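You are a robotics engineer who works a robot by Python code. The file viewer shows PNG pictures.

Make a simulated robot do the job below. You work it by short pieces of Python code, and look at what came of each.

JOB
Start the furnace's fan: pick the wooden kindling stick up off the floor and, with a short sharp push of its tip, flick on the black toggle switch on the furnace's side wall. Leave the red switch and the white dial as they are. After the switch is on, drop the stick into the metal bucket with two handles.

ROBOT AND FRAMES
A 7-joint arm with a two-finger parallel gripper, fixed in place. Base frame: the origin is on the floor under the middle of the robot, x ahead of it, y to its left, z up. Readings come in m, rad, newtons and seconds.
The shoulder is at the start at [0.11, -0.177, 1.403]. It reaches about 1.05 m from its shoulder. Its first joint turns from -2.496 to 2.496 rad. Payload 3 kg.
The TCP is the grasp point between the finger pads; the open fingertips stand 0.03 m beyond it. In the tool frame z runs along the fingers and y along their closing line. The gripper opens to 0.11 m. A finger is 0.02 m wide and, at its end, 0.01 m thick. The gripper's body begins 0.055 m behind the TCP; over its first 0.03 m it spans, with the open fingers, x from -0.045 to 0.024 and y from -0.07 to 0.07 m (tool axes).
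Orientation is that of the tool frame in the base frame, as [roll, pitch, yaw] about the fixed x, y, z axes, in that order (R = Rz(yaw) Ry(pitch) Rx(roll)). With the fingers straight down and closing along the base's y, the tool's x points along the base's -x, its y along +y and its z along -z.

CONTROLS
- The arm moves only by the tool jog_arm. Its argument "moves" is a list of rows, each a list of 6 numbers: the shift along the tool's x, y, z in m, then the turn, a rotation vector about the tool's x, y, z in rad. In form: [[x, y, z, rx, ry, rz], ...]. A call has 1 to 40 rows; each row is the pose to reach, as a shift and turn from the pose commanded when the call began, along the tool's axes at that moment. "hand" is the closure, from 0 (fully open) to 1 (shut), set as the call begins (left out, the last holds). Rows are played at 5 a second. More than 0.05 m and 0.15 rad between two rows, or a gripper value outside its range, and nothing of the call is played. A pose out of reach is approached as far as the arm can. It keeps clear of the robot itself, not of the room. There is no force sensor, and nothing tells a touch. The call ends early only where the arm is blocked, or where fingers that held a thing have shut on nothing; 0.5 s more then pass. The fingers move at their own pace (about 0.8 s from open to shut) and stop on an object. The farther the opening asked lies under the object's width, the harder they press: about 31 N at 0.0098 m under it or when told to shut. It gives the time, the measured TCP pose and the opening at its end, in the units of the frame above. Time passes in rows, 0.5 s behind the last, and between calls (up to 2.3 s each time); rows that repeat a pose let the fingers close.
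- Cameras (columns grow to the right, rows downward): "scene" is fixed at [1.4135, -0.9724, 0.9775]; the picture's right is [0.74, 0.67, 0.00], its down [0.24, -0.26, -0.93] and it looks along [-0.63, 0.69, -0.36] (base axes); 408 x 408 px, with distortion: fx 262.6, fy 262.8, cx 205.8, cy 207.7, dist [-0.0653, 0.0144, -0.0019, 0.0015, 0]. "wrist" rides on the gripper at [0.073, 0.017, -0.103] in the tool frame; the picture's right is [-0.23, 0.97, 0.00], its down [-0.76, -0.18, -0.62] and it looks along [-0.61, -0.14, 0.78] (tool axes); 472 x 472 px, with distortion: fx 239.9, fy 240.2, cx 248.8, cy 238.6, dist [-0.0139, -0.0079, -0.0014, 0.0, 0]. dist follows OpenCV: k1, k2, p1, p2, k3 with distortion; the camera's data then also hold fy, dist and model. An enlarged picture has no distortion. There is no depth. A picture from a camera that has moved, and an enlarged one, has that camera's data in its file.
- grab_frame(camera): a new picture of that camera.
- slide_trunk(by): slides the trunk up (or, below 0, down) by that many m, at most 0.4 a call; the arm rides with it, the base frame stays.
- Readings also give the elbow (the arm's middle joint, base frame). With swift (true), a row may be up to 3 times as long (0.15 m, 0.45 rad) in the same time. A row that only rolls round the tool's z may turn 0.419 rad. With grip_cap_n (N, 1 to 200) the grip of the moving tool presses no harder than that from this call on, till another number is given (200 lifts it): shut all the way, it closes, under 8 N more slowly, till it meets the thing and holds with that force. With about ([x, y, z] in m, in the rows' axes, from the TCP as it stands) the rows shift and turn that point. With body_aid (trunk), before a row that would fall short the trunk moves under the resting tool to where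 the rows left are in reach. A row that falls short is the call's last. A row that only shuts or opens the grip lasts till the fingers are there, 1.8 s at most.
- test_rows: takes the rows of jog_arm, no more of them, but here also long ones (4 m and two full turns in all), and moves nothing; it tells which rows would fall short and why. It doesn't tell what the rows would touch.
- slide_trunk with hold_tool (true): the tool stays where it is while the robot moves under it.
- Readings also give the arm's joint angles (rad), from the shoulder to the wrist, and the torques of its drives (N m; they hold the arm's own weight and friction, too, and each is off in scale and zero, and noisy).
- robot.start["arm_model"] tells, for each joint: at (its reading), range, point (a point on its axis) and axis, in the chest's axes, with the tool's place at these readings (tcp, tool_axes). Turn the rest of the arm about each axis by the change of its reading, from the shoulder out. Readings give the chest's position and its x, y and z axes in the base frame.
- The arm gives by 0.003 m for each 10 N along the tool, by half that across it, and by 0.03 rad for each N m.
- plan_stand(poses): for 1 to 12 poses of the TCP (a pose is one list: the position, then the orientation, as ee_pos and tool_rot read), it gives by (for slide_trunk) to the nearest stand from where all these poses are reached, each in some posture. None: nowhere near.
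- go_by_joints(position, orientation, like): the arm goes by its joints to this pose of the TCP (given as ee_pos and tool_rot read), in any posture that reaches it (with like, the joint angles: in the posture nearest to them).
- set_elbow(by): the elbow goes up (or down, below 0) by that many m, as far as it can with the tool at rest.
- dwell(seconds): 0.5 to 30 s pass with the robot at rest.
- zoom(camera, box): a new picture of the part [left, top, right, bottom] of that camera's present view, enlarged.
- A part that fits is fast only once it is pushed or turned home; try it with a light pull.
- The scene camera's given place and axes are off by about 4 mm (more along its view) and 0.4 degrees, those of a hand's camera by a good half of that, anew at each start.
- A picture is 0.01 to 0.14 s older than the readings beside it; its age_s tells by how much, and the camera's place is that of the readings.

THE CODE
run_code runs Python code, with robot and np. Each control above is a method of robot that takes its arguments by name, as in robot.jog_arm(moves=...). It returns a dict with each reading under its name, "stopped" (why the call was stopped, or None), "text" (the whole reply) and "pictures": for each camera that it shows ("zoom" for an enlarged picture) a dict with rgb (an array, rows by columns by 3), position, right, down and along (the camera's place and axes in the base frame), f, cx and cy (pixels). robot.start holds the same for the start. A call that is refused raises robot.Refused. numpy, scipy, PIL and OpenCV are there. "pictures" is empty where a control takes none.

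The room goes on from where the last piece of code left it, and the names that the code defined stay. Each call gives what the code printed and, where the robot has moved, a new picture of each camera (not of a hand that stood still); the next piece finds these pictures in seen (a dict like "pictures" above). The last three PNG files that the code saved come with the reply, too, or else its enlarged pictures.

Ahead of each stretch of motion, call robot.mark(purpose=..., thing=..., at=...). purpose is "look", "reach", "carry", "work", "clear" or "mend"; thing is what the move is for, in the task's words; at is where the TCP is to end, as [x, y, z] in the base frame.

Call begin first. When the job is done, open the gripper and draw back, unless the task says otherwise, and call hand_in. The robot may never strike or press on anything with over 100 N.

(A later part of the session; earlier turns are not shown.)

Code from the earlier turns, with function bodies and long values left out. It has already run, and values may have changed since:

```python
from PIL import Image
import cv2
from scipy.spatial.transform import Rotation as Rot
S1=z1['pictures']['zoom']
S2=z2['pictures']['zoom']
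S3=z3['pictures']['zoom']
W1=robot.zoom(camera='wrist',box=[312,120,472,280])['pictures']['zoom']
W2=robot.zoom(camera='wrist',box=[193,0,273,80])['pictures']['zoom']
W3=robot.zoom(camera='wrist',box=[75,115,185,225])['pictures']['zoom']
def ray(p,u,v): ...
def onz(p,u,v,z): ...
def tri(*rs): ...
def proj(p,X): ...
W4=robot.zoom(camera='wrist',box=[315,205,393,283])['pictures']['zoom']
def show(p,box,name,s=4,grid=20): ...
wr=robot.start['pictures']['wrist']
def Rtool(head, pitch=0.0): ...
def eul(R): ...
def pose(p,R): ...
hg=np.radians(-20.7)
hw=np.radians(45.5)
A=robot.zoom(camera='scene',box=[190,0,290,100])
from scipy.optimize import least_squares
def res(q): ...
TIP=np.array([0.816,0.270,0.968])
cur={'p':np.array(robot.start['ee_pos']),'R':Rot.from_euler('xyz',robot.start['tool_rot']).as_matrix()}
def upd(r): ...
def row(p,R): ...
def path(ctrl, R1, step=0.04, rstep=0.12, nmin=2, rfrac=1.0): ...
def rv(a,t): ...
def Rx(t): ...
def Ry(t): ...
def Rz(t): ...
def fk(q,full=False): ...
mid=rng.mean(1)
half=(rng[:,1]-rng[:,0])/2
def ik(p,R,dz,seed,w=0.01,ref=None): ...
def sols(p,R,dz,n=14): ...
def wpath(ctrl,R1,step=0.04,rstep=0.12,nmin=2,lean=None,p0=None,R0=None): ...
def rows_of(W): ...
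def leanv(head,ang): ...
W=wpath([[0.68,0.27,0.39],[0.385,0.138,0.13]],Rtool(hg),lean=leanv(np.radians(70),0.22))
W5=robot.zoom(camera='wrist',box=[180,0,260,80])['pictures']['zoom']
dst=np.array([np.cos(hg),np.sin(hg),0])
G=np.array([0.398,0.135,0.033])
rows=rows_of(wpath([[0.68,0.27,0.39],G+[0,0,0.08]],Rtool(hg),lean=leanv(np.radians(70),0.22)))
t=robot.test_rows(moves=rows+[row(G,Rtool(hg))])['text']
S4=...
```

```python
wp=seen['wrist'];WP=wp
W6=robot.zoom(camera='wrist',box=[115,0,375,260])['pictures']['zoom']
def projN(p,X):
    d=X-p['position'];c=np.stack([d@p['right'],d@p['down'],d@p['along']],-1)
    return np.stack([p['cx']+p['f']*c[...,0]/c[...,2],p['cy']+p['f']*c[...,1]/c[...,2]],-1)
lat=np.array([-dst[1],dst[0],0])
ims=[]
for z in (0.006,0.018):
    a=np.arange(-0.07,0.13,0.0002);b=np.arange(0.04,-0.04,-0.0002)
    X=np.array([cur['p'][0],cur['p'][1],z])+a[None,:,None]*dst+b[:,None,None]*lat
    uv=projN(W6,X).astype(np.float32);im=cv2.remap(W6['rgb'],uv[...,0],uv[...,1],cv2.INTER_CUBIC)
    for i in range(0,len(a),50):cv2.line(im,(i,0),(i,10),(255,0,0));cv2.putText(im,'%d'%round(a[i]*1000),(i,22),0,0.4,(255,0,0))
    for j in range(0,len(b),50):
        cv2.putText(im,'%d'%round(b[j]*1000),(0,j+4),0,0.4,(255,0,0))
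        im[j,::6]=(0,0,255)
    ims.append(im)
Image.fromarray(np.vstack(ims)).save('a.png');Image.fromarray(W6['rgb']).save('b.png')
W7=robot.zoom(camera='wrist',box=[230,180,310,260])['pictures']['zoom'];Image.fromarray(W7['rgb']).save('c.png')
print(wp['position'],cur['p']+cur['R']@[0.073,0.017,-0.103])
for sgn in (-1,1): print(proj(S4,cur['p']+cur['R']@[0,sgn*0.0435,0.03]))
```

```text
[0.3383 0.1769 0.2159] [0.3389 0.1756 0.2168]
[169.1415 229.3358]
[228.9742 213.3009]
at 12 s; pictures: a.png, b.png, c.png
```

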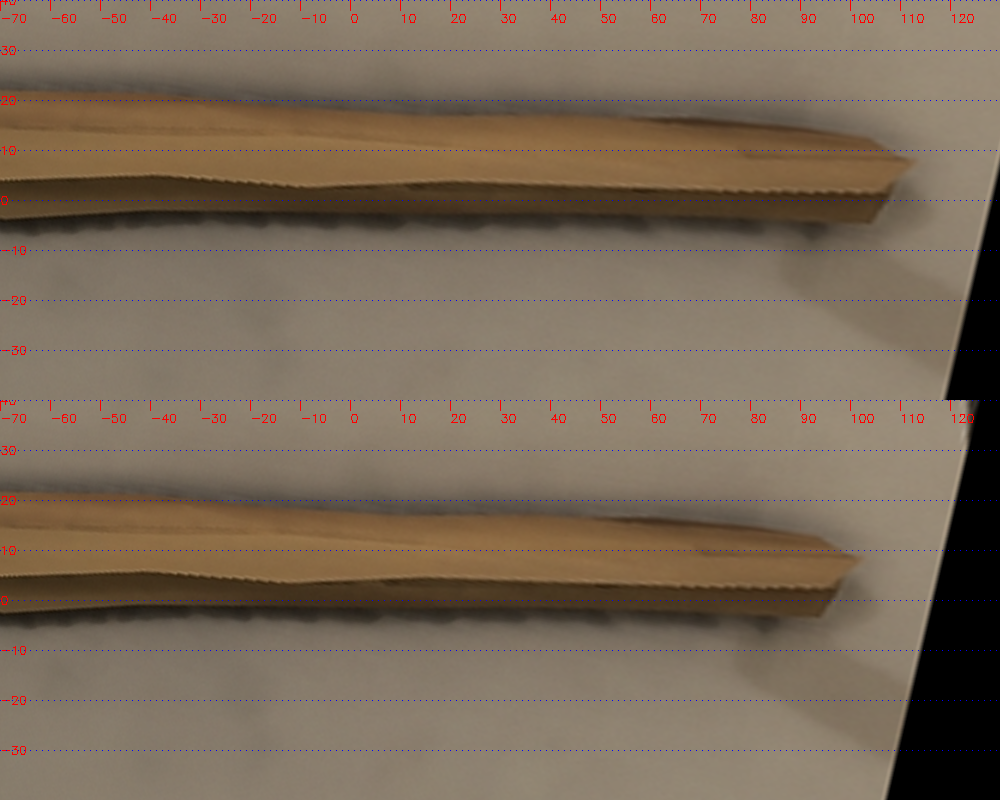

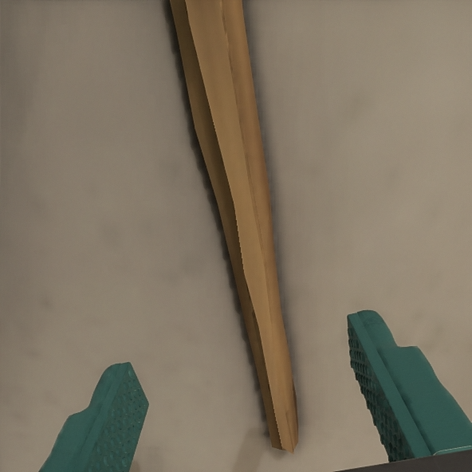

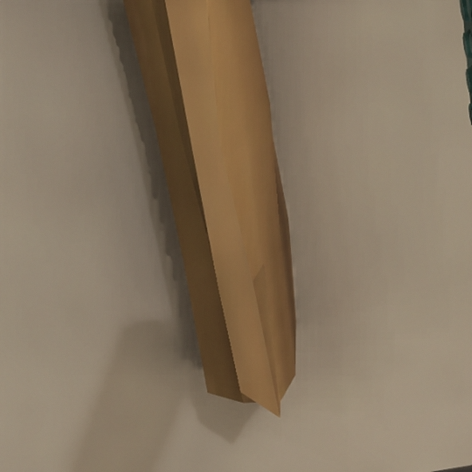

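```python
G=cur['p']+0.0072*lat-0.005*dst;G[2]=0.0325
hg2=hg-np.radians(1.2)
robot.mark(purpose='reach',thing='wooden kindling stick',at=G.tolist())
rows=rows_of(wpath([G+[0,0,0.05],G],Rtool(hg2),step=0.028))
t=robot.test_rows(moves=rows)['text'];print(len(rows),t)
if t.startswith('every'):
    upd(robot.jog_arm(moves=rows))
    if cur['r']['stopped'] is None:
        upd(robot.jog_arm(moves=[[0]*6],hand=1.0))
        S5=robot.zoom(camera='scene',box=[170,222,238,290])['pictures']['zoom']
        W8=robot.zoom(camera='wrist',box=[170,110,330,270])['pictures']['zoom']
```

```text
5 every row is in reach
time_s: 12.9
ee_pos: [0.3974, 0.1403, 0.0328]
tool_rot: [-3.134, 0.005, 2.755]
gripper_width: 0.0771
joint angles: [-0.037, 0.091, -0.379, 0.15, -0.827, -0.379, 1.101]
joint torques: [0.64, 9.82, -8.34, 2.54, 0.07, 0.11, 0.0]
elbow: [0.2577, 0.0244, 0.3835]
joints allow a turn about the tool's z of: [1.92, -4.712]
trunk travel left (down, up): [-0.19, 0.7]
chest position: [-0.0005, -0.0005, 0.7978]
chest axes: [[1.0, 0.0, -0.001], [0.0, 1.0, 0.0004], [0.001, -0.0004, 1.0]] | stopped: None
time_s: 14.1
ee_pos: [0.3975, 0.1403, 0.0327]
tool_rot: [-3.135, 0.003, 2.756]
gripper_width: 0.0236
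joint angles: [-0.035, 0.093, -0.379, 0.15, -0.824, -0.379, 1.098]
joint torques: [0.3, 8.47, -8.2, 2.71, 0.18, -0.07, -0.1]
elbow: [0.2606, 0.0246, 0.3887]
joints allow a turn about the tool's z of: [1.92, -4.712]
trunk travel left (down, up): [-0.19, 0.7]
chest position: [-0.0005, -0.0005, 0.7978]
chest axes: [[1.0, 0.0, -0.001], [0.0, 1.0, 0.0004], [0.001, -0.0004, 1.0]] | stopped: None
at 14 s; pictures: scene, wrist, 110_zoom.png, 111_zoom.png
```

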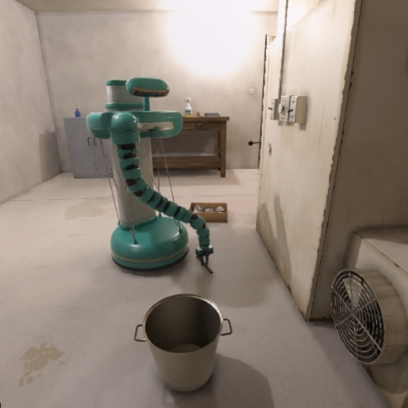

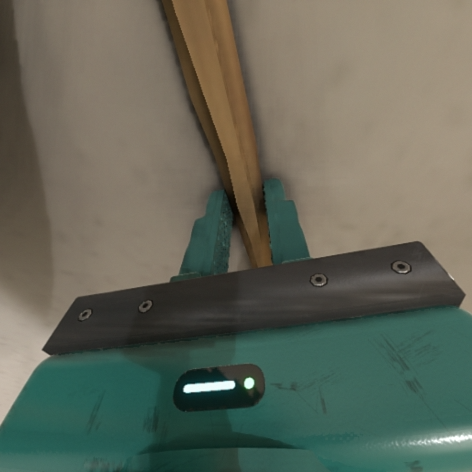

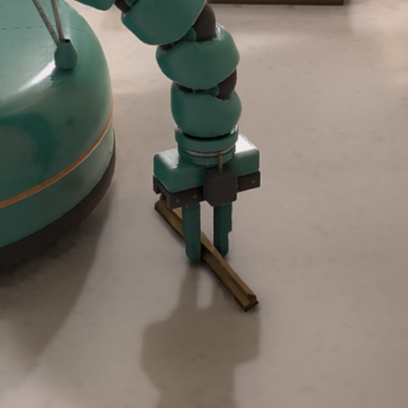

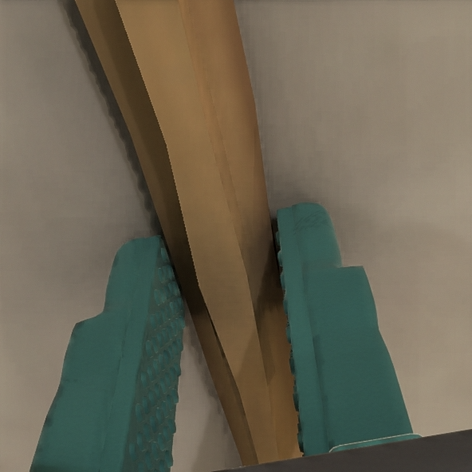

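```python
nin=np.array([np.cos(hw),np.sin(hw),0]);up=np.array([0,0,1.]);alongw=np.array([-nin[1],nin[0],0])
Rf=Rtool(hw,np.radians(20));tipl=np.array([-0.106,0,0.013])
Pso=TIP-0.03*nin-0.04*up-Rf@tipl
print(Pso)
robot.mark(purpose='carry',thing='wooden kindling stick, to the black toggle switch',at=Pso.tolist())
upd(robot.slide_trunk(by=0.32))
S6=robot.zoom(camera='scene',box=[170,175,238,243])['pictures']['zoom']
for c in ([[0.62,0.18,0.52]],[[0.66,0.2,0.55]],[[0.52,0.16,0.42],[0.68,0.17,0.7]],[[0.55,0.17,0.42],[0.70,0.17,0.68]]):
    W=wpath(c+[Pso],Rf,step=0.045)
    print(c,len(W),robot.test_rows(moves=rows_of(W))['text'][:160],'min tip gap',min(-(p+R@tipl-TIP)@nin for p,R in W))
```

```text
[0.722  0.1744 0.904 ]
time_s: 18.3
ee_pos: [0.3974, 0.1402, 0.3518]
tool_rot: [-3.135, 0.003, 2.756]
gripper_width: 0.0236
joint angles: [-0.08, 0.099, -0.36, 0.15, -0.773, -0.379, 1.11]
joint torques: [-0.04, 10.22, -7.67, 1.95, -0.04, 0.25, -0.02]
elbow: [0.2594, 0.0234, 0.7091]
trunk travel left (down, up): [-0.51, 0.38]
chest position: [0.0015, -0.0004, 1.12]
chest axes: [[1.0, -0.0002, -0.0011], [0.0002, 1.0, 0.0005], [0.0011, -0.0005, 1.0]] | stopped: None
[[0.62, 0.18, 0.52]] 17 every row is in reach min tip gap 0.02999999999999997
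[[0.66, 0.2, 0.55]] 17 every row is in reach min tip gap 0.02999999999999997
[[0.52, 0.16, 0.42], [0.68, 0.17, 0.7]] 17 every row is in reach min tip gap 0.02999999999999997
[[0.55, 0.17, 0.42], [0.7, 0.17, 0.68]] 17 every row is in reach min tip gap 0.02999999999999997
at 18 s; pictures: scene, wrist, 114_zoom.png
```

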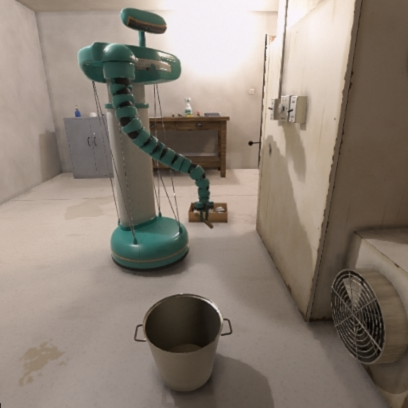

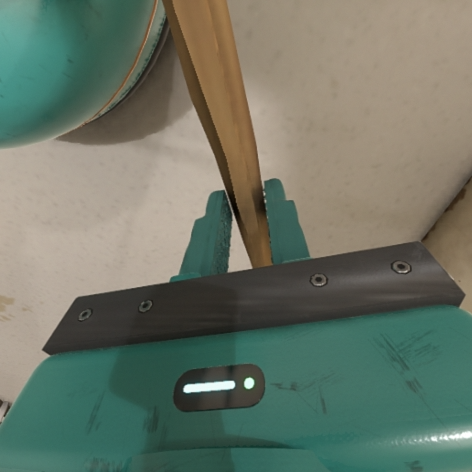

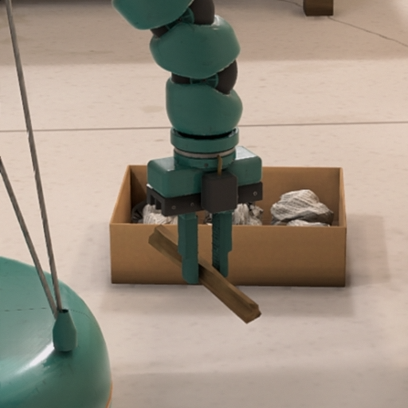

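```python
def tl(v): return cur['p']+cur['R']@np.array(v)
for v in ([-0.106,0,0.023],[0.12,0,0.023],[0,-0.0168,0.03],[0,0.0168,0.03]): print(v,proj(S6,tl(v)))
pg=np.array([0.3975,0.1403,0.0327])
for v in ([-0.106,0,0.023],[0.12,0,0.023],[0,-0.0168,0.03],[0,0.0168,0.03]): print(v,proj(S5,pg+cur['R']@v))
show(S6,(130,180,290,340),'a.png',s=5);show(S5,(130,170,290,330),'b.png',s=5)
W9=robot.zoom(camera='wrist',box=[170,110,330,270])['pictures']['zoom']
Image.fromarray(np.hstack([W8['rgb'],W9['rgb']])).save('c.png')
P6=(cur['p'].copy(),cur['R'].copy())
```

```text
[-0.106, 0, 0.023] [257.4792 301.7724]
[0.12, 0, 0.023] [164.4626 225.3335]
[0, -0.0168, 0.03] [196.5538 272.5787]
[0, 0.0168, 0.03] [225.5886 267.2087]
[-0.106, 0, 0.023] [254.4743 292.6965]
[0.12, 0, 0.023] [168.1972 193.5591]
[0, -0.0168, 0.03] [198.1354 252.3908]
[0, 0.0168, 0.03] [225.0521 245.3852]
at 18 s; pictures: a.png, b.png, c.png
```

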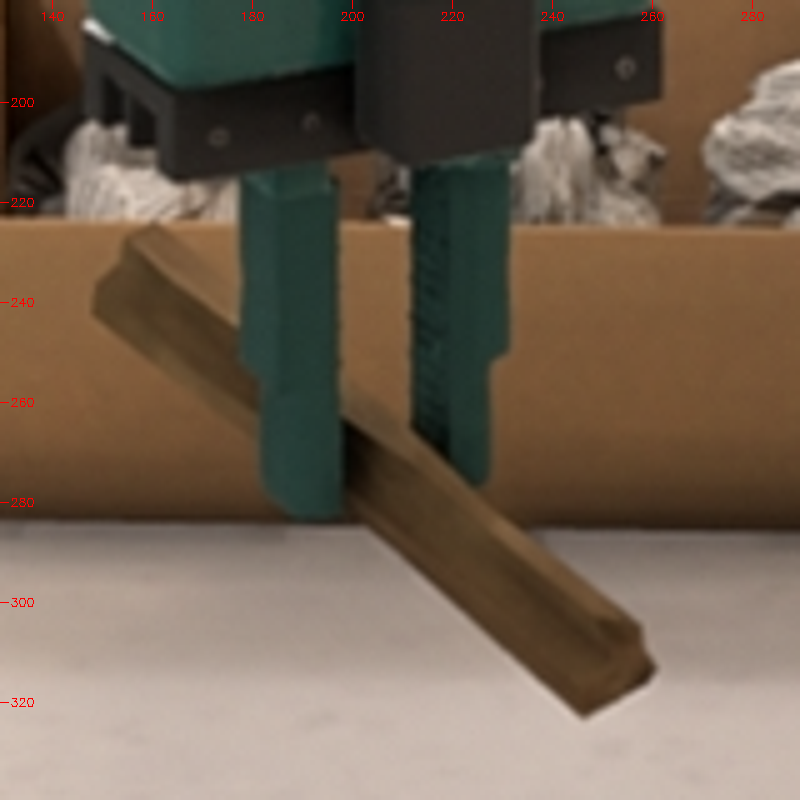

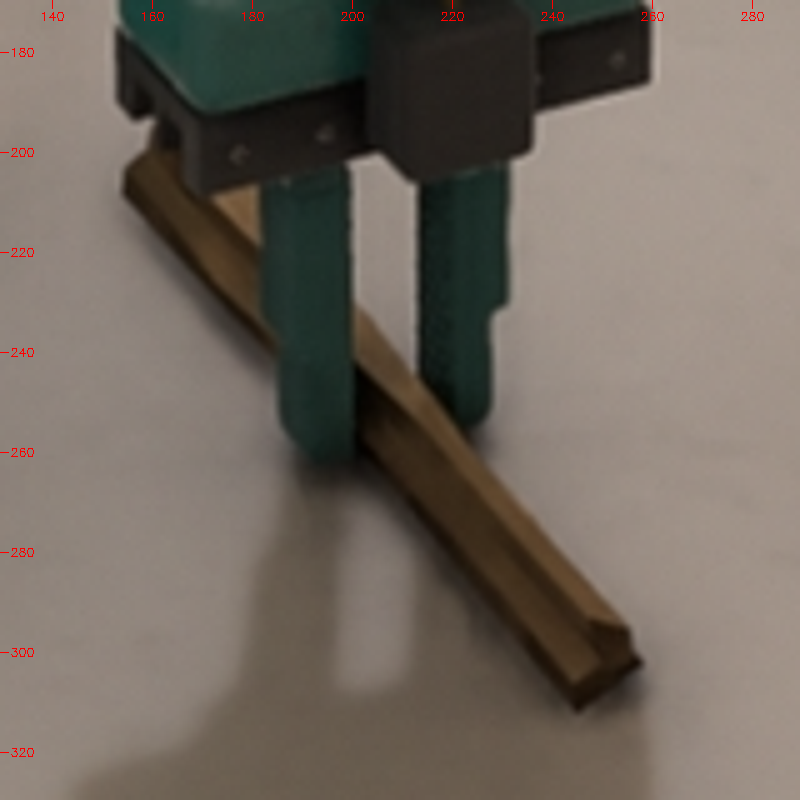

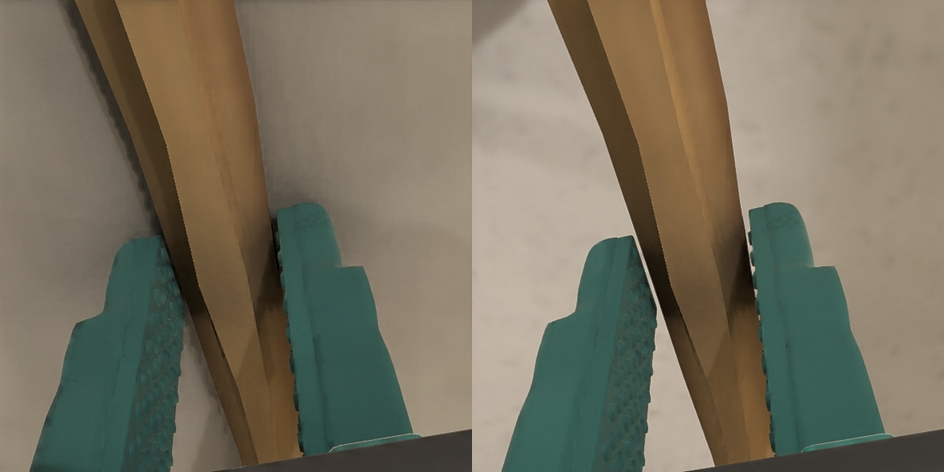

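```python
W=wpath([[0.62,0.18,0.52],Pso],Rf,step=0.042)
upd(robot.jog_arm(moves=rows_of(W)))
S7=robot.zoom(camera='scene',box=[238,82,306,150])['pictures']['zoom']
W10=robot.zoom(camera='wrist',box=[150,100,390,340])['pictures']['zoom']
```

```text
time_s: 23.0
ee_pos: [0.7232, 0.1738, 0.9054]
tool_rot: [3.14, 0.354, -2.344]
gripper_width: 0.0236
joint angles: [0.255, 0.518, -0.503, 0.129, 0.002, -0.576, -0.049]
joint torques: [-0.05, 15.15, 0.24, 5.29, 0.06, 0.5, 0.01]
elbow: [0.5067, -0.0285, 1.0734]
joints allow a turn about the tool's z of: [3.142, -2.967]
trunk travel left (down, up): [-0.51, 0.38]
chest position: [0.0026, -0.0009, 1.1174]
chest axes: [[1.0, 0.0, -0.0022], [0.0, 1.0, 0.0006], [0.0022, -0.0006, 1.0]] | stopped: None
at 23 s; pictures: scene, wrist, 122_zoom.png, 123_zoom.png
```

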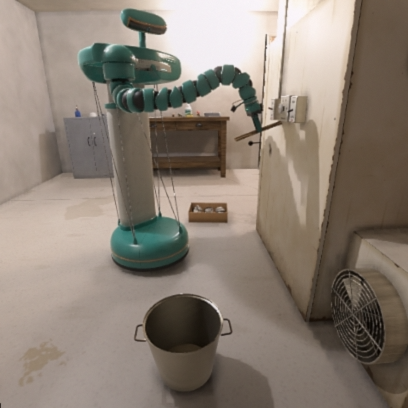

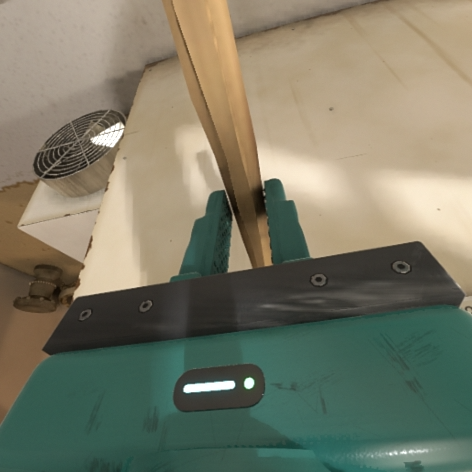

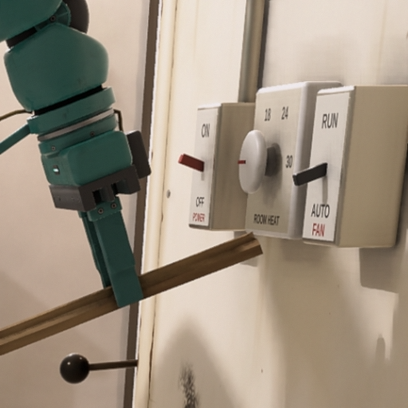

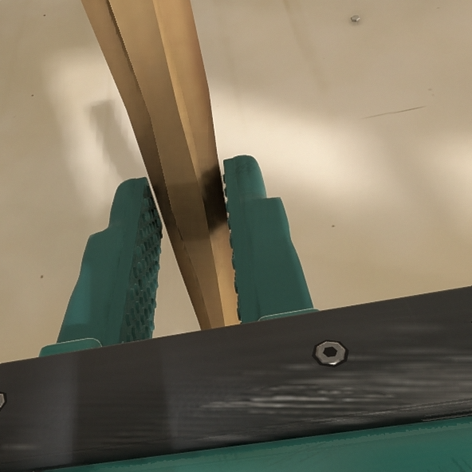

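```python
P7=(cur['p'].copy(),cur['R'].copy())
for v in ([-0.106,0,0.013],[-0.106,-0.008,0.0327],[0.01,-0.0218,0.03],[-0.01,-0.0218,0.03],[0.024,-0.06,-0.055],[-0.024,-0.06,-0.055]): print(v,proj(S7,tl(v)))
print('TIP',proj(S7,TIP))
show(S7,(220,140,350,270),'a.png',s=7,grid=10);show(S7,(40,170,190,320),'b.png',s=6,grid=10)
W11=robot.zoom(camera='wrist',box=[392,240,472,320])['pictures']['zoom'];Image.fromarray(W11['rgb']).save('c.png')
```

```text
[-0.106, 0, 0.013] [257.4862 225.4658]
[-0.106, -0.008, 0.0327] [266.581  249.6725]
[0.01, -0.0218, 0.03] [135.144  299.5939]
[-0.01, -0.0218, 0.03] [158.5314 290.6298]
[0.024, -0.06, -0.055] [100.7515 203.3836]
[-0.024, -0.06, -0.055] [159.9688 180.3713]
TIP [298.0182 175.8346]
at 23 s; pictures: a.png, b.png, c.png
```

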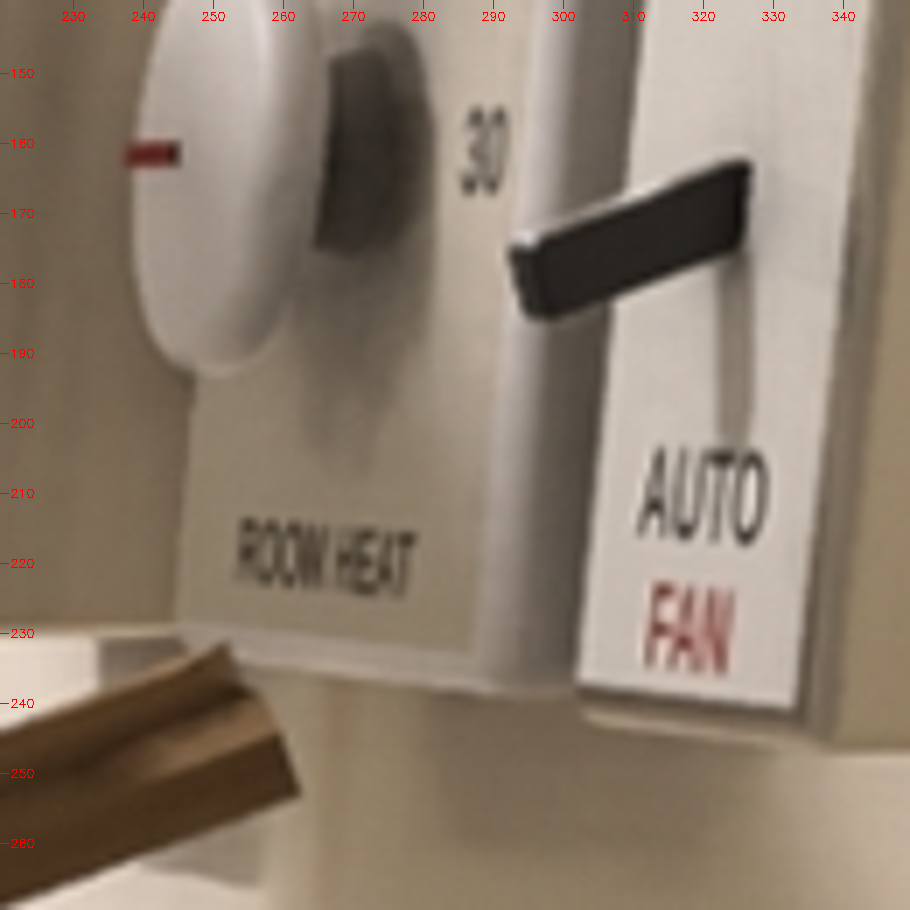

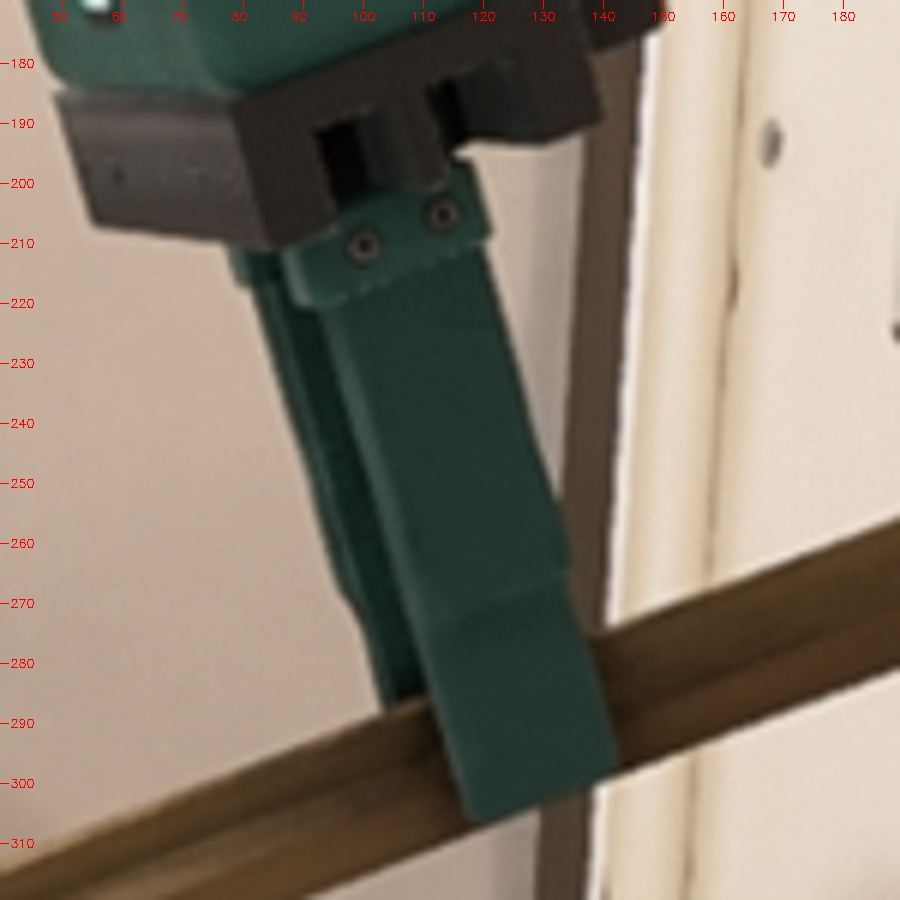

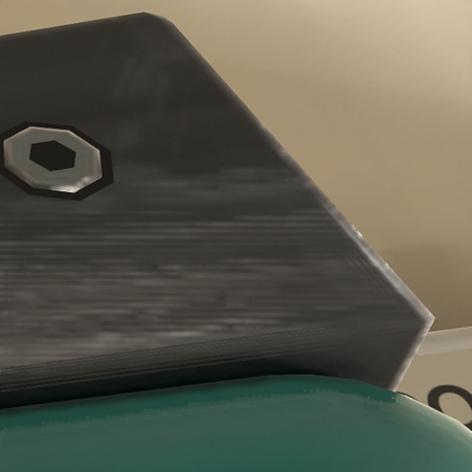

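```python
def camR(p): return np.c_[p['right'],p['down'],p['along']]
R00=Rot.from_euler('xyz',robot.start['tool_rot']).as_matrix();p00=np.array(robot.start['ee_pos'])
Rtc=R00.T@camR(wr);ptc=R00.T@(wr['position']-p00);print(ptc)
def tool_from(p):
    R=camR(p)@Rtc.T;return p['position']-R@ptc,R
for nm,p in (('W6',W6),('W8',W8),('W9',W9),('W10',W10),('W11',W11)):
    a,R=tool_from(p);print(nm,a,eul(R))
Az=A['pictures']['zoom']
for sgn in (-1,1):
    for x in (-0.01,0.01): print(sgn,x,proj(Az,p00+R00@[x,sgn*0.055,0.03]),proj(Az,p00+R00@[x,sgn*0.065,0.03]))
show(Az,(140,200,260,320),'a.png',s=7,grid=10)
W12=robot.zoom(camera='wrist',box=[170,110,330,270])['pictures']['zoom']
Image.fromarray(np.hstack([W9['rgb'],W12['rgb']])).save('c.png')
S8=robot.zoom(camera='scene',box=[228,82,296,150])['pictures']['zoom'];show(S8,(0,100,408,400),'b.png',s=3)
print({a:b for a,b in S7.items() if a!='rgb'});print({a:b for a,b in S8.items() if a!='rgb'})
```

```text
[ 0.0731  0.0187 -0.1021]
W6 [0.4    0.1337 0.1136] [3.1396165575451453, -0.0016907263398353578, 2.7800683515615052]
W8 [0.3967 0.1404 0.0327] [-3.1387921958195477, 0.0004701410719289978, 2.755577058445297]
W9 [0.3965 0.1398 0.3521] [-3.136546009822953, -0.0008982329937101685, 2.753924965978136]
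W10 [0.7224 0.1734 0.9072] [3.1385646090270107, 0.35282785961113894, -2.346098532693733]
W11 [0.7224 0.1734 0.9072] [3.1385646090270107, 0.35282785961113894, -2.346098532693733]
-1 -0.01 [184.3188 296.2381] [179.2215 295.3986]
-1 0.01 [170.6317 297.7326] [165.5087 296.9108]
1 -0.01 [236.681  304.8622] [241.1281 305.5946]
1 0.01 [223.2948 306.1812] [227.7706 306.8993]
{'position': array([ 1.4135, -0.9724,  0.9775]), 'right': array([0.7402, 0.6724, 0.    ]), 'down': array([ 0.239 , -0.2631, -0.9347]), 'along': array([-0.6285,  0.6919, -0.3554]), 'f': 1527.1, 'cx': -186.7, 'cy': 744.0, 'age_s': 0.13}
{'position': array([ 1.4135, -0.9724,  0.9775]), 'right': array([0.7402, 0.6724, 0.    ]), 'down': array([ 0.239 , -0.2631, -0.9347]), 'along': array([-0.6285,  0.6919, -0.3554]), 'f': 1530.9, 'cx': -128.3, 'cy': 744.9, 'age_s': 0.13}
at 23 s; pictures: a.png, c.png, b.png
```

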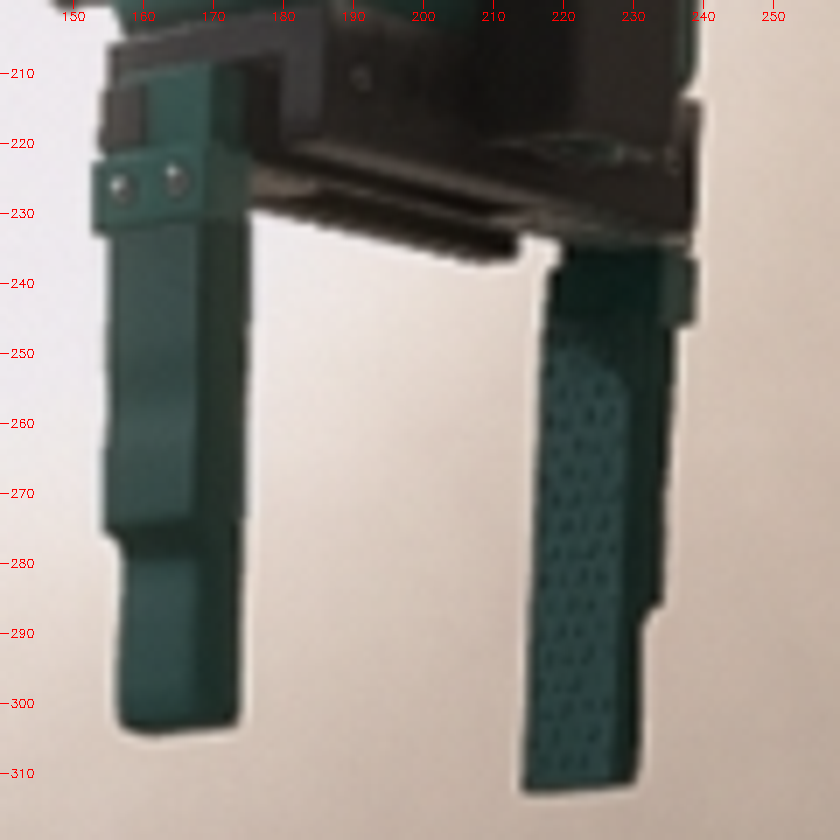

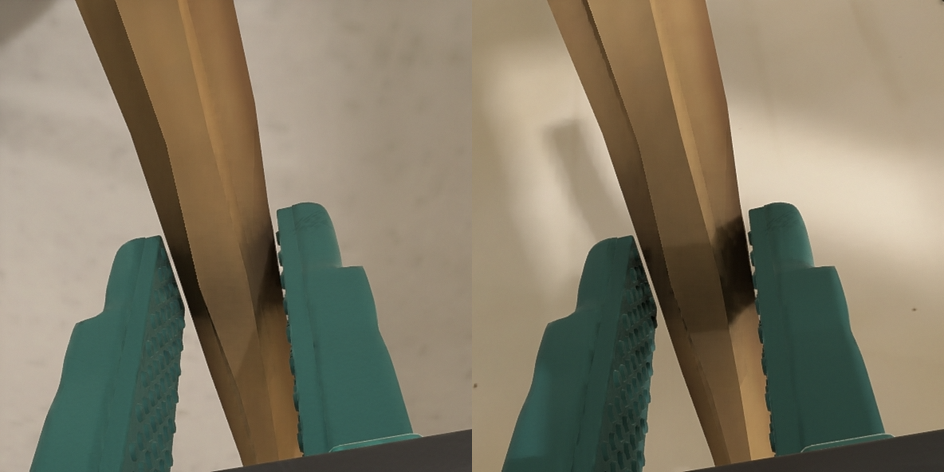

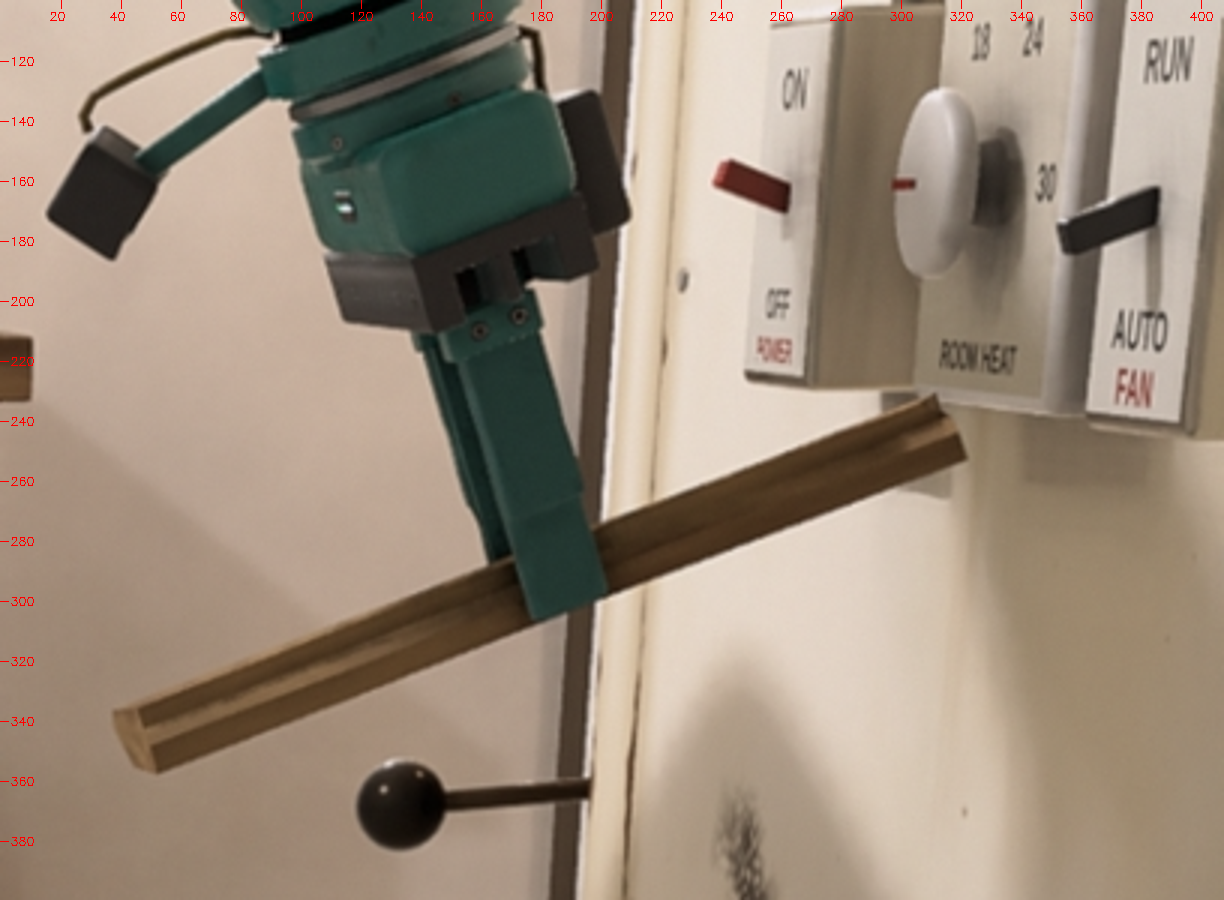

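```python
def adj(p,d,kind):
    C=camR(p);q={k:v for k,v in p.items() if k!='rgb'}
    C2=C@Rot.from_rotvec(d[3:]).as_matrix();q['position']=p['position']+C@d[:3]
    q['right'],q['down'],q['along']=C2.T;return q
E=lambda e:Rot.from_euler('xyz',e).as_matrix()
T0=(p00,R00);T5=(np.array([0.3972,0.1405,0.0326]),E([-3.136,0.002,2.756]));T6=(np.array([0.3971,0.1402,0.3518]),E([-3.136,0.002,2.756]));T7=(np.array([0.7229,0.1739,0.906]),E([3.14,0.354,-2.345]))
known=[(Az,T0,[0.01,0.056,0.03],(214.2,312.8)),(Az,T0,[-0.01,0.065,0.03],(230.5,311.5)),(Az,T0,[0.01,-0.065,0.03],(156,304)),(Az,T0,[-0.01,-0.056,0.03],(174,303.5)),
(S7,T7,[0.01,-0.0218,0.03],(119,307)),(S7,T7,[-0.01,-0.0218,0.03],(142.5,298)),
(S6,T6,[-0.01,-0.0128,0.03],(198,283)),(S6,T6,[0.01,-0.0218,0.03],(182,278.5)),(S6,T6,[-0.01,0.0218,0.03],(227.3,277)),
(S5,T5,[-0.01,-0.0128,0.03],(200.5,262)),(S5,T5,[0.01,-0.0218,0.03],(185.3,256)),(S5,T5,[-0.01,0.0218,0.03],(227.7,254.5))]
knownw=[(W1,T0,[0.01,0.056,0.03],(70,139)),(W1,T0,[-0.01,0.056,0.03],(69,223)),(W9,T6,[0.01,0.0128,0.03],(278,209)),(W9,T6,[0.01,-0.0128,0.03],(161,236)),(W9,T6,[-0.01,-0.0128,0.03],(184,312)),(W12,T7,[0.01,0.0128,0.03],(278,209)),(W12,T7,[0.01,-0.0128,0.03],(161,236))]
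LM={'fanc':[('s',S1,231.3,283.2),('w',W4,130.5,236.2)],'tip':[('s',S1,192.5,222),('s',S7,294.3,180),('w',W4,210,225)],'A':[('s',S1,215.5,271.5),('w',W4,224,172)],'U':[('s',S1,215.8,253),('w',W4,252,198)],
'30':[('s',S1,186.5,204),('w',W1,378,236)],'T':[('s',S1,175,262),('w',W1,347,166)],'thc':[('s',S1,185,275.5),('w',W1,284,203)],
'hl':[('s',S3,58,176),('w',W3,62,150)],'hr':[('s',S3,342,156),('w',W3,398,303)],
'st':[('s',S2,236.5,257),('w',W7,206,392),('w',W5,200,229),('w',W2,209,250)]}
names=list(LM);X0=np.array([tri(*[ray(p,u,v) for k,p,u,v in LM[n]])[0] for n in names])
def rerr(p,X,uv):
    return (proj(p,X)-uv)*((X-p['position'])@p['along'])/p['f']
def resb(x):
    ds,dw=x[:6],x[6:12];X=x[12:].reshape(-1,3)
    r=[ds/np.array([.004,.004,.008,.007,.007,.007]),dw/np.array([.0025,.0025,.004,.004,.004,.004])]
    for p,T,v,uv in known:r.append(rerr(adj(p,ds,0),T[0]+T[1]@v,uv)/0.0015)
    for p,T,v,uv in knownw:r.append(rerr(adj(p,dw,0),T[0]+T[1]@v,uv)/0.0015)
    for n,Xi in zip(names,X):
        for k,p,u,v in LM[n]:
            r.append(rerr(adj(p,ds if k=='s' else dw,0),Xi,(u,v))/(0.0007+0.0012*np.linalg.norm(Xi-p['position'])*(0.5 if k=='s' else 1.5)))
    return np.concatenate(r)
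f=least_squares(resb,np.r_[np.zeros(12),X0.ravel()]);ds,dw=f.x[:6],f.x[6:12];XL=dict(zip(names,f.x[12:].reshape(-1,3)))
print(ds,dw,np.abs(f.fun).max(),np.sqrt((f.fun**2).mean()));print(XL)
cov=np.linalg.inv(f.jac.T@f.jac);i=12+3*names.index('tip');print('lateral sd',np.sqrt(alongw@cov[i:i+3,i:i+3]@alongw))
S7a=adj(S7,ds,0);S8a=adj(S8,ds,0);S1a=adj(S1,ds,0)
def onplane(p,u,v,X,n):
    o,d=ray(p,u,v);return o+d*((X-o)@n)/(d@n)
print('wall dir',np.degrees(np.arctan2(*(XL['A']-XL['fanc'])[1::-1])),np.degrees(np.arctan2(*(XL['T']-XL['thc'])[1::-1])))
Tt=XL['tip'];B3=np.c_[nin,alongw,up]
for nm,uv in dict(root_top=(326.6,162.6),root_bot=(325.5,175.2),tip_top=(296,174),tip_bot=(298.5,185.3)).items():
    print(nm,B3.T@(onplane(S7a,*uv,Tt-0.004*alongw,alongw)-Tt))
for nm,p,uv,y in [('top',S7a,(252,231.5),0.003),('mid',S7a,(259,243),-0.008),('bot',S7a,(262.3,253),-0.008),('rearbot',S8a,(52,357),-0.011),('reartop',S8a,(45,335),-0.002)]:
    X=onplane(p,*uv,T7[0]+T7[1][:,1]*y,T7[1][:,1]);print(nm,T7[1].T@(X-T7[0]),B3.T@(X-Tt))
print('tip corner in tool',T5[1].T@(XL['st']-T5[0]))
W9a=adj(W12,dw,0)
for uv,z in [((77,0),0.024),((130,130),0.024),((246,465),0.024),((240,0),0.024),((256,100),0.024),((301,455),0.024)]:
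    print(uv,T7[1].T@(onplane(W9a,*uv,T7[0]+T7[1][:,2]*z,T7[1][:,2])-T7[0]))
```

```text
[ 0.0021 -0.0017 -0.0043  0.0036  0.0035  0.0081] [-0.0006  0.0018 -0.0044 -0.0008  0.0025  0.0003] 1.5121294500862852 0.40683793033911153
{'fanc': array([0.8658, 0.2658, 0.9239]), 'tip': array([0.8236, 0.274 , 0.9703]), 'A': array([0.8396, 0.2912, 0.9316]), 'U': array([0.8375, 0.2938, 0.9464]), '30': array([0.7603, 0.3919, 0.985 ]), 'T': array([0.749 , 0.4034, 0.9353]), 'thc': array([0.7707, 0.3815, 0.9248]), 'hl': array([ 0.7213, -0.6025,  0.2003]), 'hr': array([ 0.966 , -0.3363,  0.1953]), 'st': array([0.4998, 0.0923, 0.007 ])}
lateral sd 0.001666050327911721
wall dir 135.8871094135347 134.77646036853582
root_top [ 0.0241 -0.004   0.0129]
root_bot [ 0.0242 -0.004   0.0034]
tip_top [-0.0003 -0.004   0.0045]
tip_bot [ 0.0027 -0.004  -0.0042]
top [-0.1142  0.003   0.0161] [-0.0293  0.005  -0.0398]
mid [-0.114  -0.008   0.0252] [-0.0264 -0.006  -0.0484]
bot [-0.1146 -0.008   0.0338] [-0.0228 -0.006  -0.0563]
rearbot [ 0.1205 -0.011   0.0323] [-0.2439 -0.0095 -0.1364]
reartop [ 0.1192 -0.002   0.0148] [-0.2488 -0.0006 -0.1195]
tip corner in tool [-0.1132 -0.0059  0.0258]
(77, 0) [ 0.0571 -0.0122  0.024 ]
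(130, 130) [ 0.0343 -0.0104  0.024 ]
(246, 465) [-0.0576 -0.0083  0.024 ]
(240, 0) [0.0509 0.0145 0.024 ]
(256, 100) [0.0343 0.0137 0.024 ]
(301, 455) [-0.0573  0.0066  0.024 ]
at 23 s; pictures: none, as the robot has not moved
```

```python
Pu=cur['p']+B3@np.array([0.039,-0.003,0.006])
robot.mark(purpose='reach',thing='black toggle switch, with the stick tip',at=Pu.tolist())
upd(robot.jog_arm(moves=rows_of(wpath([Pu],cur['R'],step=0.02,nmin=3))))
S9=robot.zoom(camera='scene',box=[238,82,306,150])['pictures']['zoom']
show(S9,(230,130,360,260),'a.png',s=7,grid=10);Image.fromarray(S9['rgb']).save('b.png')
def sim(pts,tau):
    t=np.arange(0,1.5,0.002);P=np.array(pts,float)
    a=np.stack([np.interp(t,np.arange(len(P))*0.2,P[:,j]) for j in range(2)],1)
    x=a.copy()
    for i in range(1,len(t)):x[i]=x[i-1]+(a[i]-x[i-1])*0.002/tau
    v=np.gradient(x[:,1],t);i=np.argmax(x[:,1]>-0.0015);j=np.argmax(x[:,0]<-0.0015)
    over=(x[:j,1]-(0.005+(0.029-x[:j,0])*0.344)).max()
    return 'v %.2f n %.4f leave z %.4f over %.4f'%(v[i],x[i,0],x[j,1],over)
for pts in ([(0.0095,-0.034),(0.0095,0.016),(-0.02,0.028)],[(0.0095,-0.034),(0.0085,0.018),(-0.02,0.03)],[(0.0095,-0.034),(0.0085,0.014),(-0.015,0.03)]):
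    print(pts,[sim(pts,tau) for tau in (0.03,0.1,0.15,0.2)])
```

```text
time_s: 24.9
ee_pos: [0.7515, 0.1981, 0.9116]
tool_rot: [3.14, 0.354, -2.344]
gripper_width: 0.0236
joint angles: [0.023, 0.56, -0.347, 0.073, 0.112, -0.532, -0.093]
joint torques: [-0.36, 18.92, 0.99, 6.01, 0.07, 0.37, -0.02]
elbow: [0.5263, 0.001, 1.1026]
joints allow a turn about the tool's z of: [3.491, -2.793]
trunk travel left (down, up): [-0.51, 0.38]
chest position: [0.0032, -0.0006, 1.1204]
chest axes: [[1.0, 0.0001, -0.0024], [-0.0001, 1.0, 0.0004], [0.0024, -0.0004, 1.0]] | stopped: None
[(0.0095, -0.034), (0.0095, 0.016), (-0.02, 0.028)] ['v 0.25 n 0.0095 leave z 0.0203 over 0.0047', 'v 0.19 n 0.0092 leave z 0.0159 over 0.0003', 'v 0.14 n 0.0078 leave z 0.0122 over -0.0034', 'v 0.12 n 0.0062 leave z 0.0092 over -0.0065']
[(0.0095, -0.034), (0.0085, 0.018), (-0.02, 0.03)] ['v 0.26 n 0.0089 leave z 0.0220 over 0.0064', 'v 0.20 n 0.0087 leave z 0.0174 over 0.0017', 'v 0.15 n 0.0076 leave z 0.0135 over -0.0022', 'v 0.13 n 0.0062 leave z 0.0101 over -0.0055']
[(0.0095, -0.034), (0.0085, 0.014), (-0.015, 0.03)] ['v 0.24 n 0.0088 leave z 0.0208 over 0.0052', 'v 0.18 n 0.0084 leave z 0.0171 over 0.0014', 'v 0.14 n 0.0071 leave z 0.0140 over -0.0017', 'v 0.12 n 0.0058 leave z 0.0111 over -0.0045']
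at 25 s; pictures: scene, wrist, a.png, b.png
```

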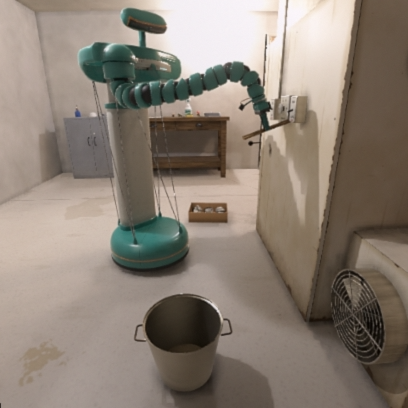

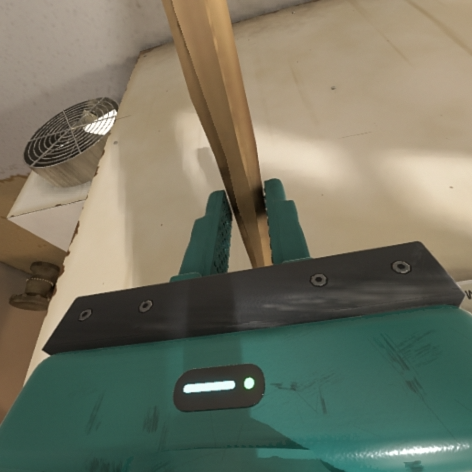

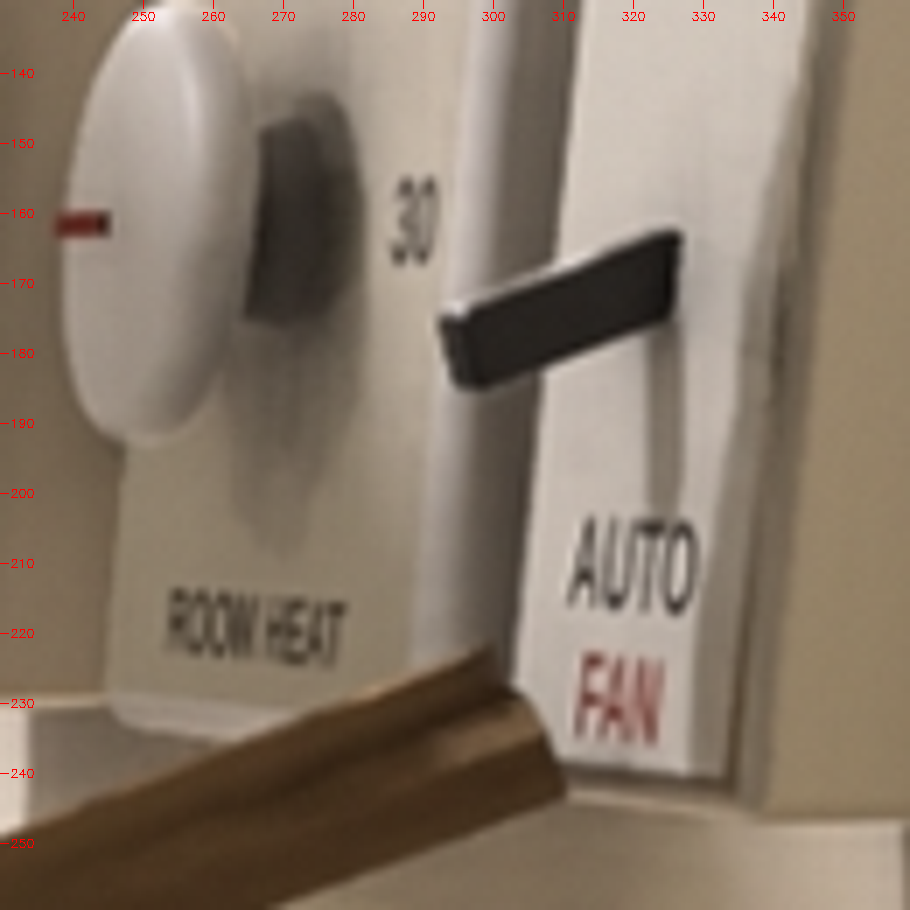

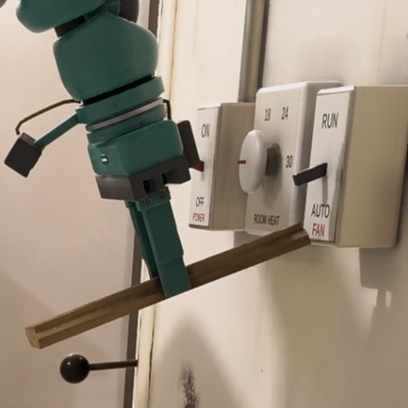

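```python
S9a=adj(S9,ds,0);yax=cur['R'][:,1]
c=B3.T@(onplane(S9a,299,222,cur['p']+yax*0.003,yax)-Tt);b=B3.T@(onplane(S9a,311,243.5,cur['p']-yax*0.008,yax)-Tt);print(c,b)
d1=np.array([0.0095-c[0],0,0.018-c[2]]);d2=np.array([-0.02-c[0],0,0.028-c[2]])
rows=[row(cur['p']+B3@d,cur['R']) for d in (d1,d2)]
t=robot.test_rows(moves=rows)['text'];print(d1,d2,t)
if t.startswith('every') and abs(c[0]-0.0095)<0.003 and abs(c[1])<0.005:
    robot.mark(purpose='work',thing='black toggle switch',at=(cur['p']+B3@d2).tolist())
    upd(robot.jog_arm(moves=rows,swift=True))
    S10=robot.zoom(camera='scene',box=[240,72,308,140])['pictures']['zoom']
    S11=robot.zoom(camera='scene',box=[308,262,408,372])['pictures']['zoom']
```

```text
[ 0.0082  0.0016 -0.0326] [ 0.016  -0.0093 -0.049 ]
[0.0013 0.     0.0506] [-0.0282  0.      0.0606] every row is in reach
time_s: 25.8
ee_pos: [0.7319, 0.1766, 0.9703]
tool_rot: [-3.141, 0.352, -2.345]
gripper_width: 0.0233
joint angles: [0.127, 0.571, -0.4, 0.124, 0.141, -0.604, -0.054]
joint torques: [0.12, 18.03, 2.73, 1.26, -0.02, 1.06, 0.0]
elbow: [0.5201, -0.0201, 1.1267]
joints allow a turn about the tool's z of: [3.142, -2.967]
trunk travel left (down, up): [-0.51, 0.38]
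chest position: [0.0028, -0.0004, 1.1154]
chest axes: [[1.0, 0.0005, -0.0023], [-0.0005, 1.0, 0.0005], [0.0023, -0.0005, 1.0]] | stopped: None
at 26 s; pictures: scene, wrist, 133_zoom.png, 134_zoom.png
```

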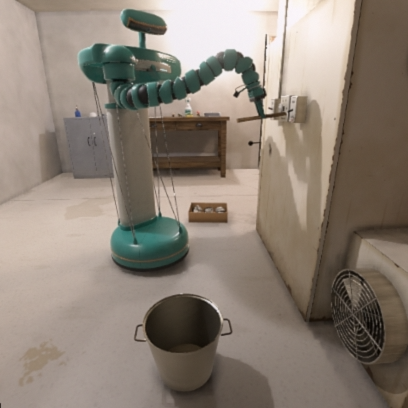

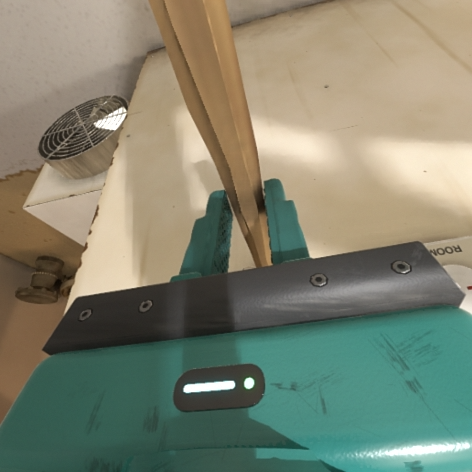

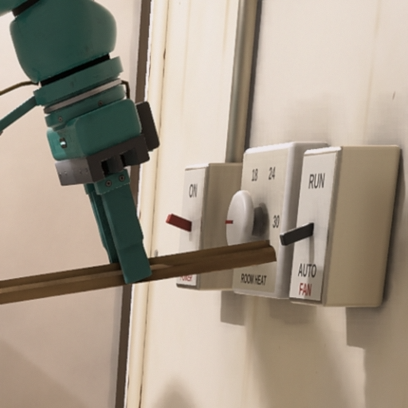

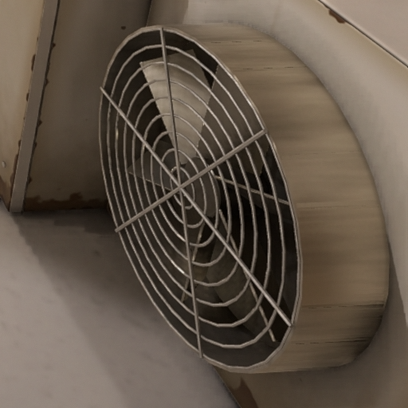

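```python
S12=robot.zoom(camera='scene',box=[230,76,298,144])['pictures']['zoom'];S12a=adj(S12,ds,0)
show(S12,(278,160,408,270),'a.png',s=7,grid=10);show(S12,(20,190,240,300),'b.png',s=5,grid=10)
W13=robot.zoom(camera='wrist',box=[170,110,330,270])['pictures']['zoom'];Image.fromarray(np.hstack([W12['rgb'],W13['rgb']])).save('c.png')
print(tool_from(W13)[0])
for v in ([0.0241,-0.004,0.0129],[0.0242,-0.004,0.0034],[-0.0003,-0.004,0.0045],[0.0027,-0.004,-0.0042]): print(proj(S12a,Tt+B3@v))
for pit in (90,100):
  for dz in (-0.2,-0.3,-0.1):
    print(pit,dz)
    for q in sols([0.81,0.26,0.83],Rtool(hw,np.radians(pit)),dz): print('   ',np.round(q,2),round(np.abs((q-mid)/half).max(),2))
```

```text
[0.733  0.1772 0.9695]
[373.3049 198.1335]
[372.1166 210.6408]
[342.7093 209.406 ]
[345.2016 220.7938]
90 -0.2
    [ 0.18  0.32 -0.4   0.07 -1.43  0.08  0.99] 0.64
    [-0.31  0.29 -0.1   0.19  1.23 -0.12 -1.35] 0.45
    [-0.88  0.29  0.29  0.15 -1.21  0.12  1.56] 0.52
    [ 2.11 -0.3  -0.37 -0.11  2.17  0.14  1.39] 0.86
90 -0.3
    [ 0.43  0.39 -0.57  0.03 -1.54  0.03  1.18] 0.91
    [-0.33  0.3  -0.1   0.27  0.64 -0.18 -0.7 ] 0.35
    [-1.03  0.3   0.42  0.19 -1.65  0.14  2.18] 0.73
    [-0.58  0.3   0.1   0.27  0.85 -0.17 -0.65] 0.35
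    [ 2.   -0.31 -0.48 -0.15  1.69  0.15  2.01] 0.81
90 -0.1
    [-0.46  0.33  0.01  0.04 -0.72  0.18  0.65] 0.41
    [-0.48  0.33  0.02  0.04  2.43 -0.18 -2.48] 0.85
    [ 2.43 -0.35 -0.15  0.    2.54  0.22  0.66] 0.99
100 -0.2
    [-0.24  0.3  -0.14  0.12 -0.95  0.15  0.79] 0.36
    [-0.34  0.3  -0.08  0.14  2.21 -0.15 -2.3 ] 0.77
    [-0.57  0.3   0.07  0.14 -0.79  0.15  0.88] 0.35
    [ 2.2  -0.32 -0.3  -0.06  2.64  0.21  0.82] 0.92
100 -0.3
    [ 0.05  0.3  -0.35  0.17 -1.82  0.1   1.45] 0.64
    [-0.3   0.29 -0.11  0.23  1.27 -0.12 -1.35] 0.45
    [-0.85  0.3   0.29  0.2  -1.19  0.11  1.6 ] 0.53
    [ 2.1  -0.31 -0.4  -0.15  2.26  0.13  1.39] 0.85
100 -0.1
at 26 s; pictures: a.png, b.png, c.png
```

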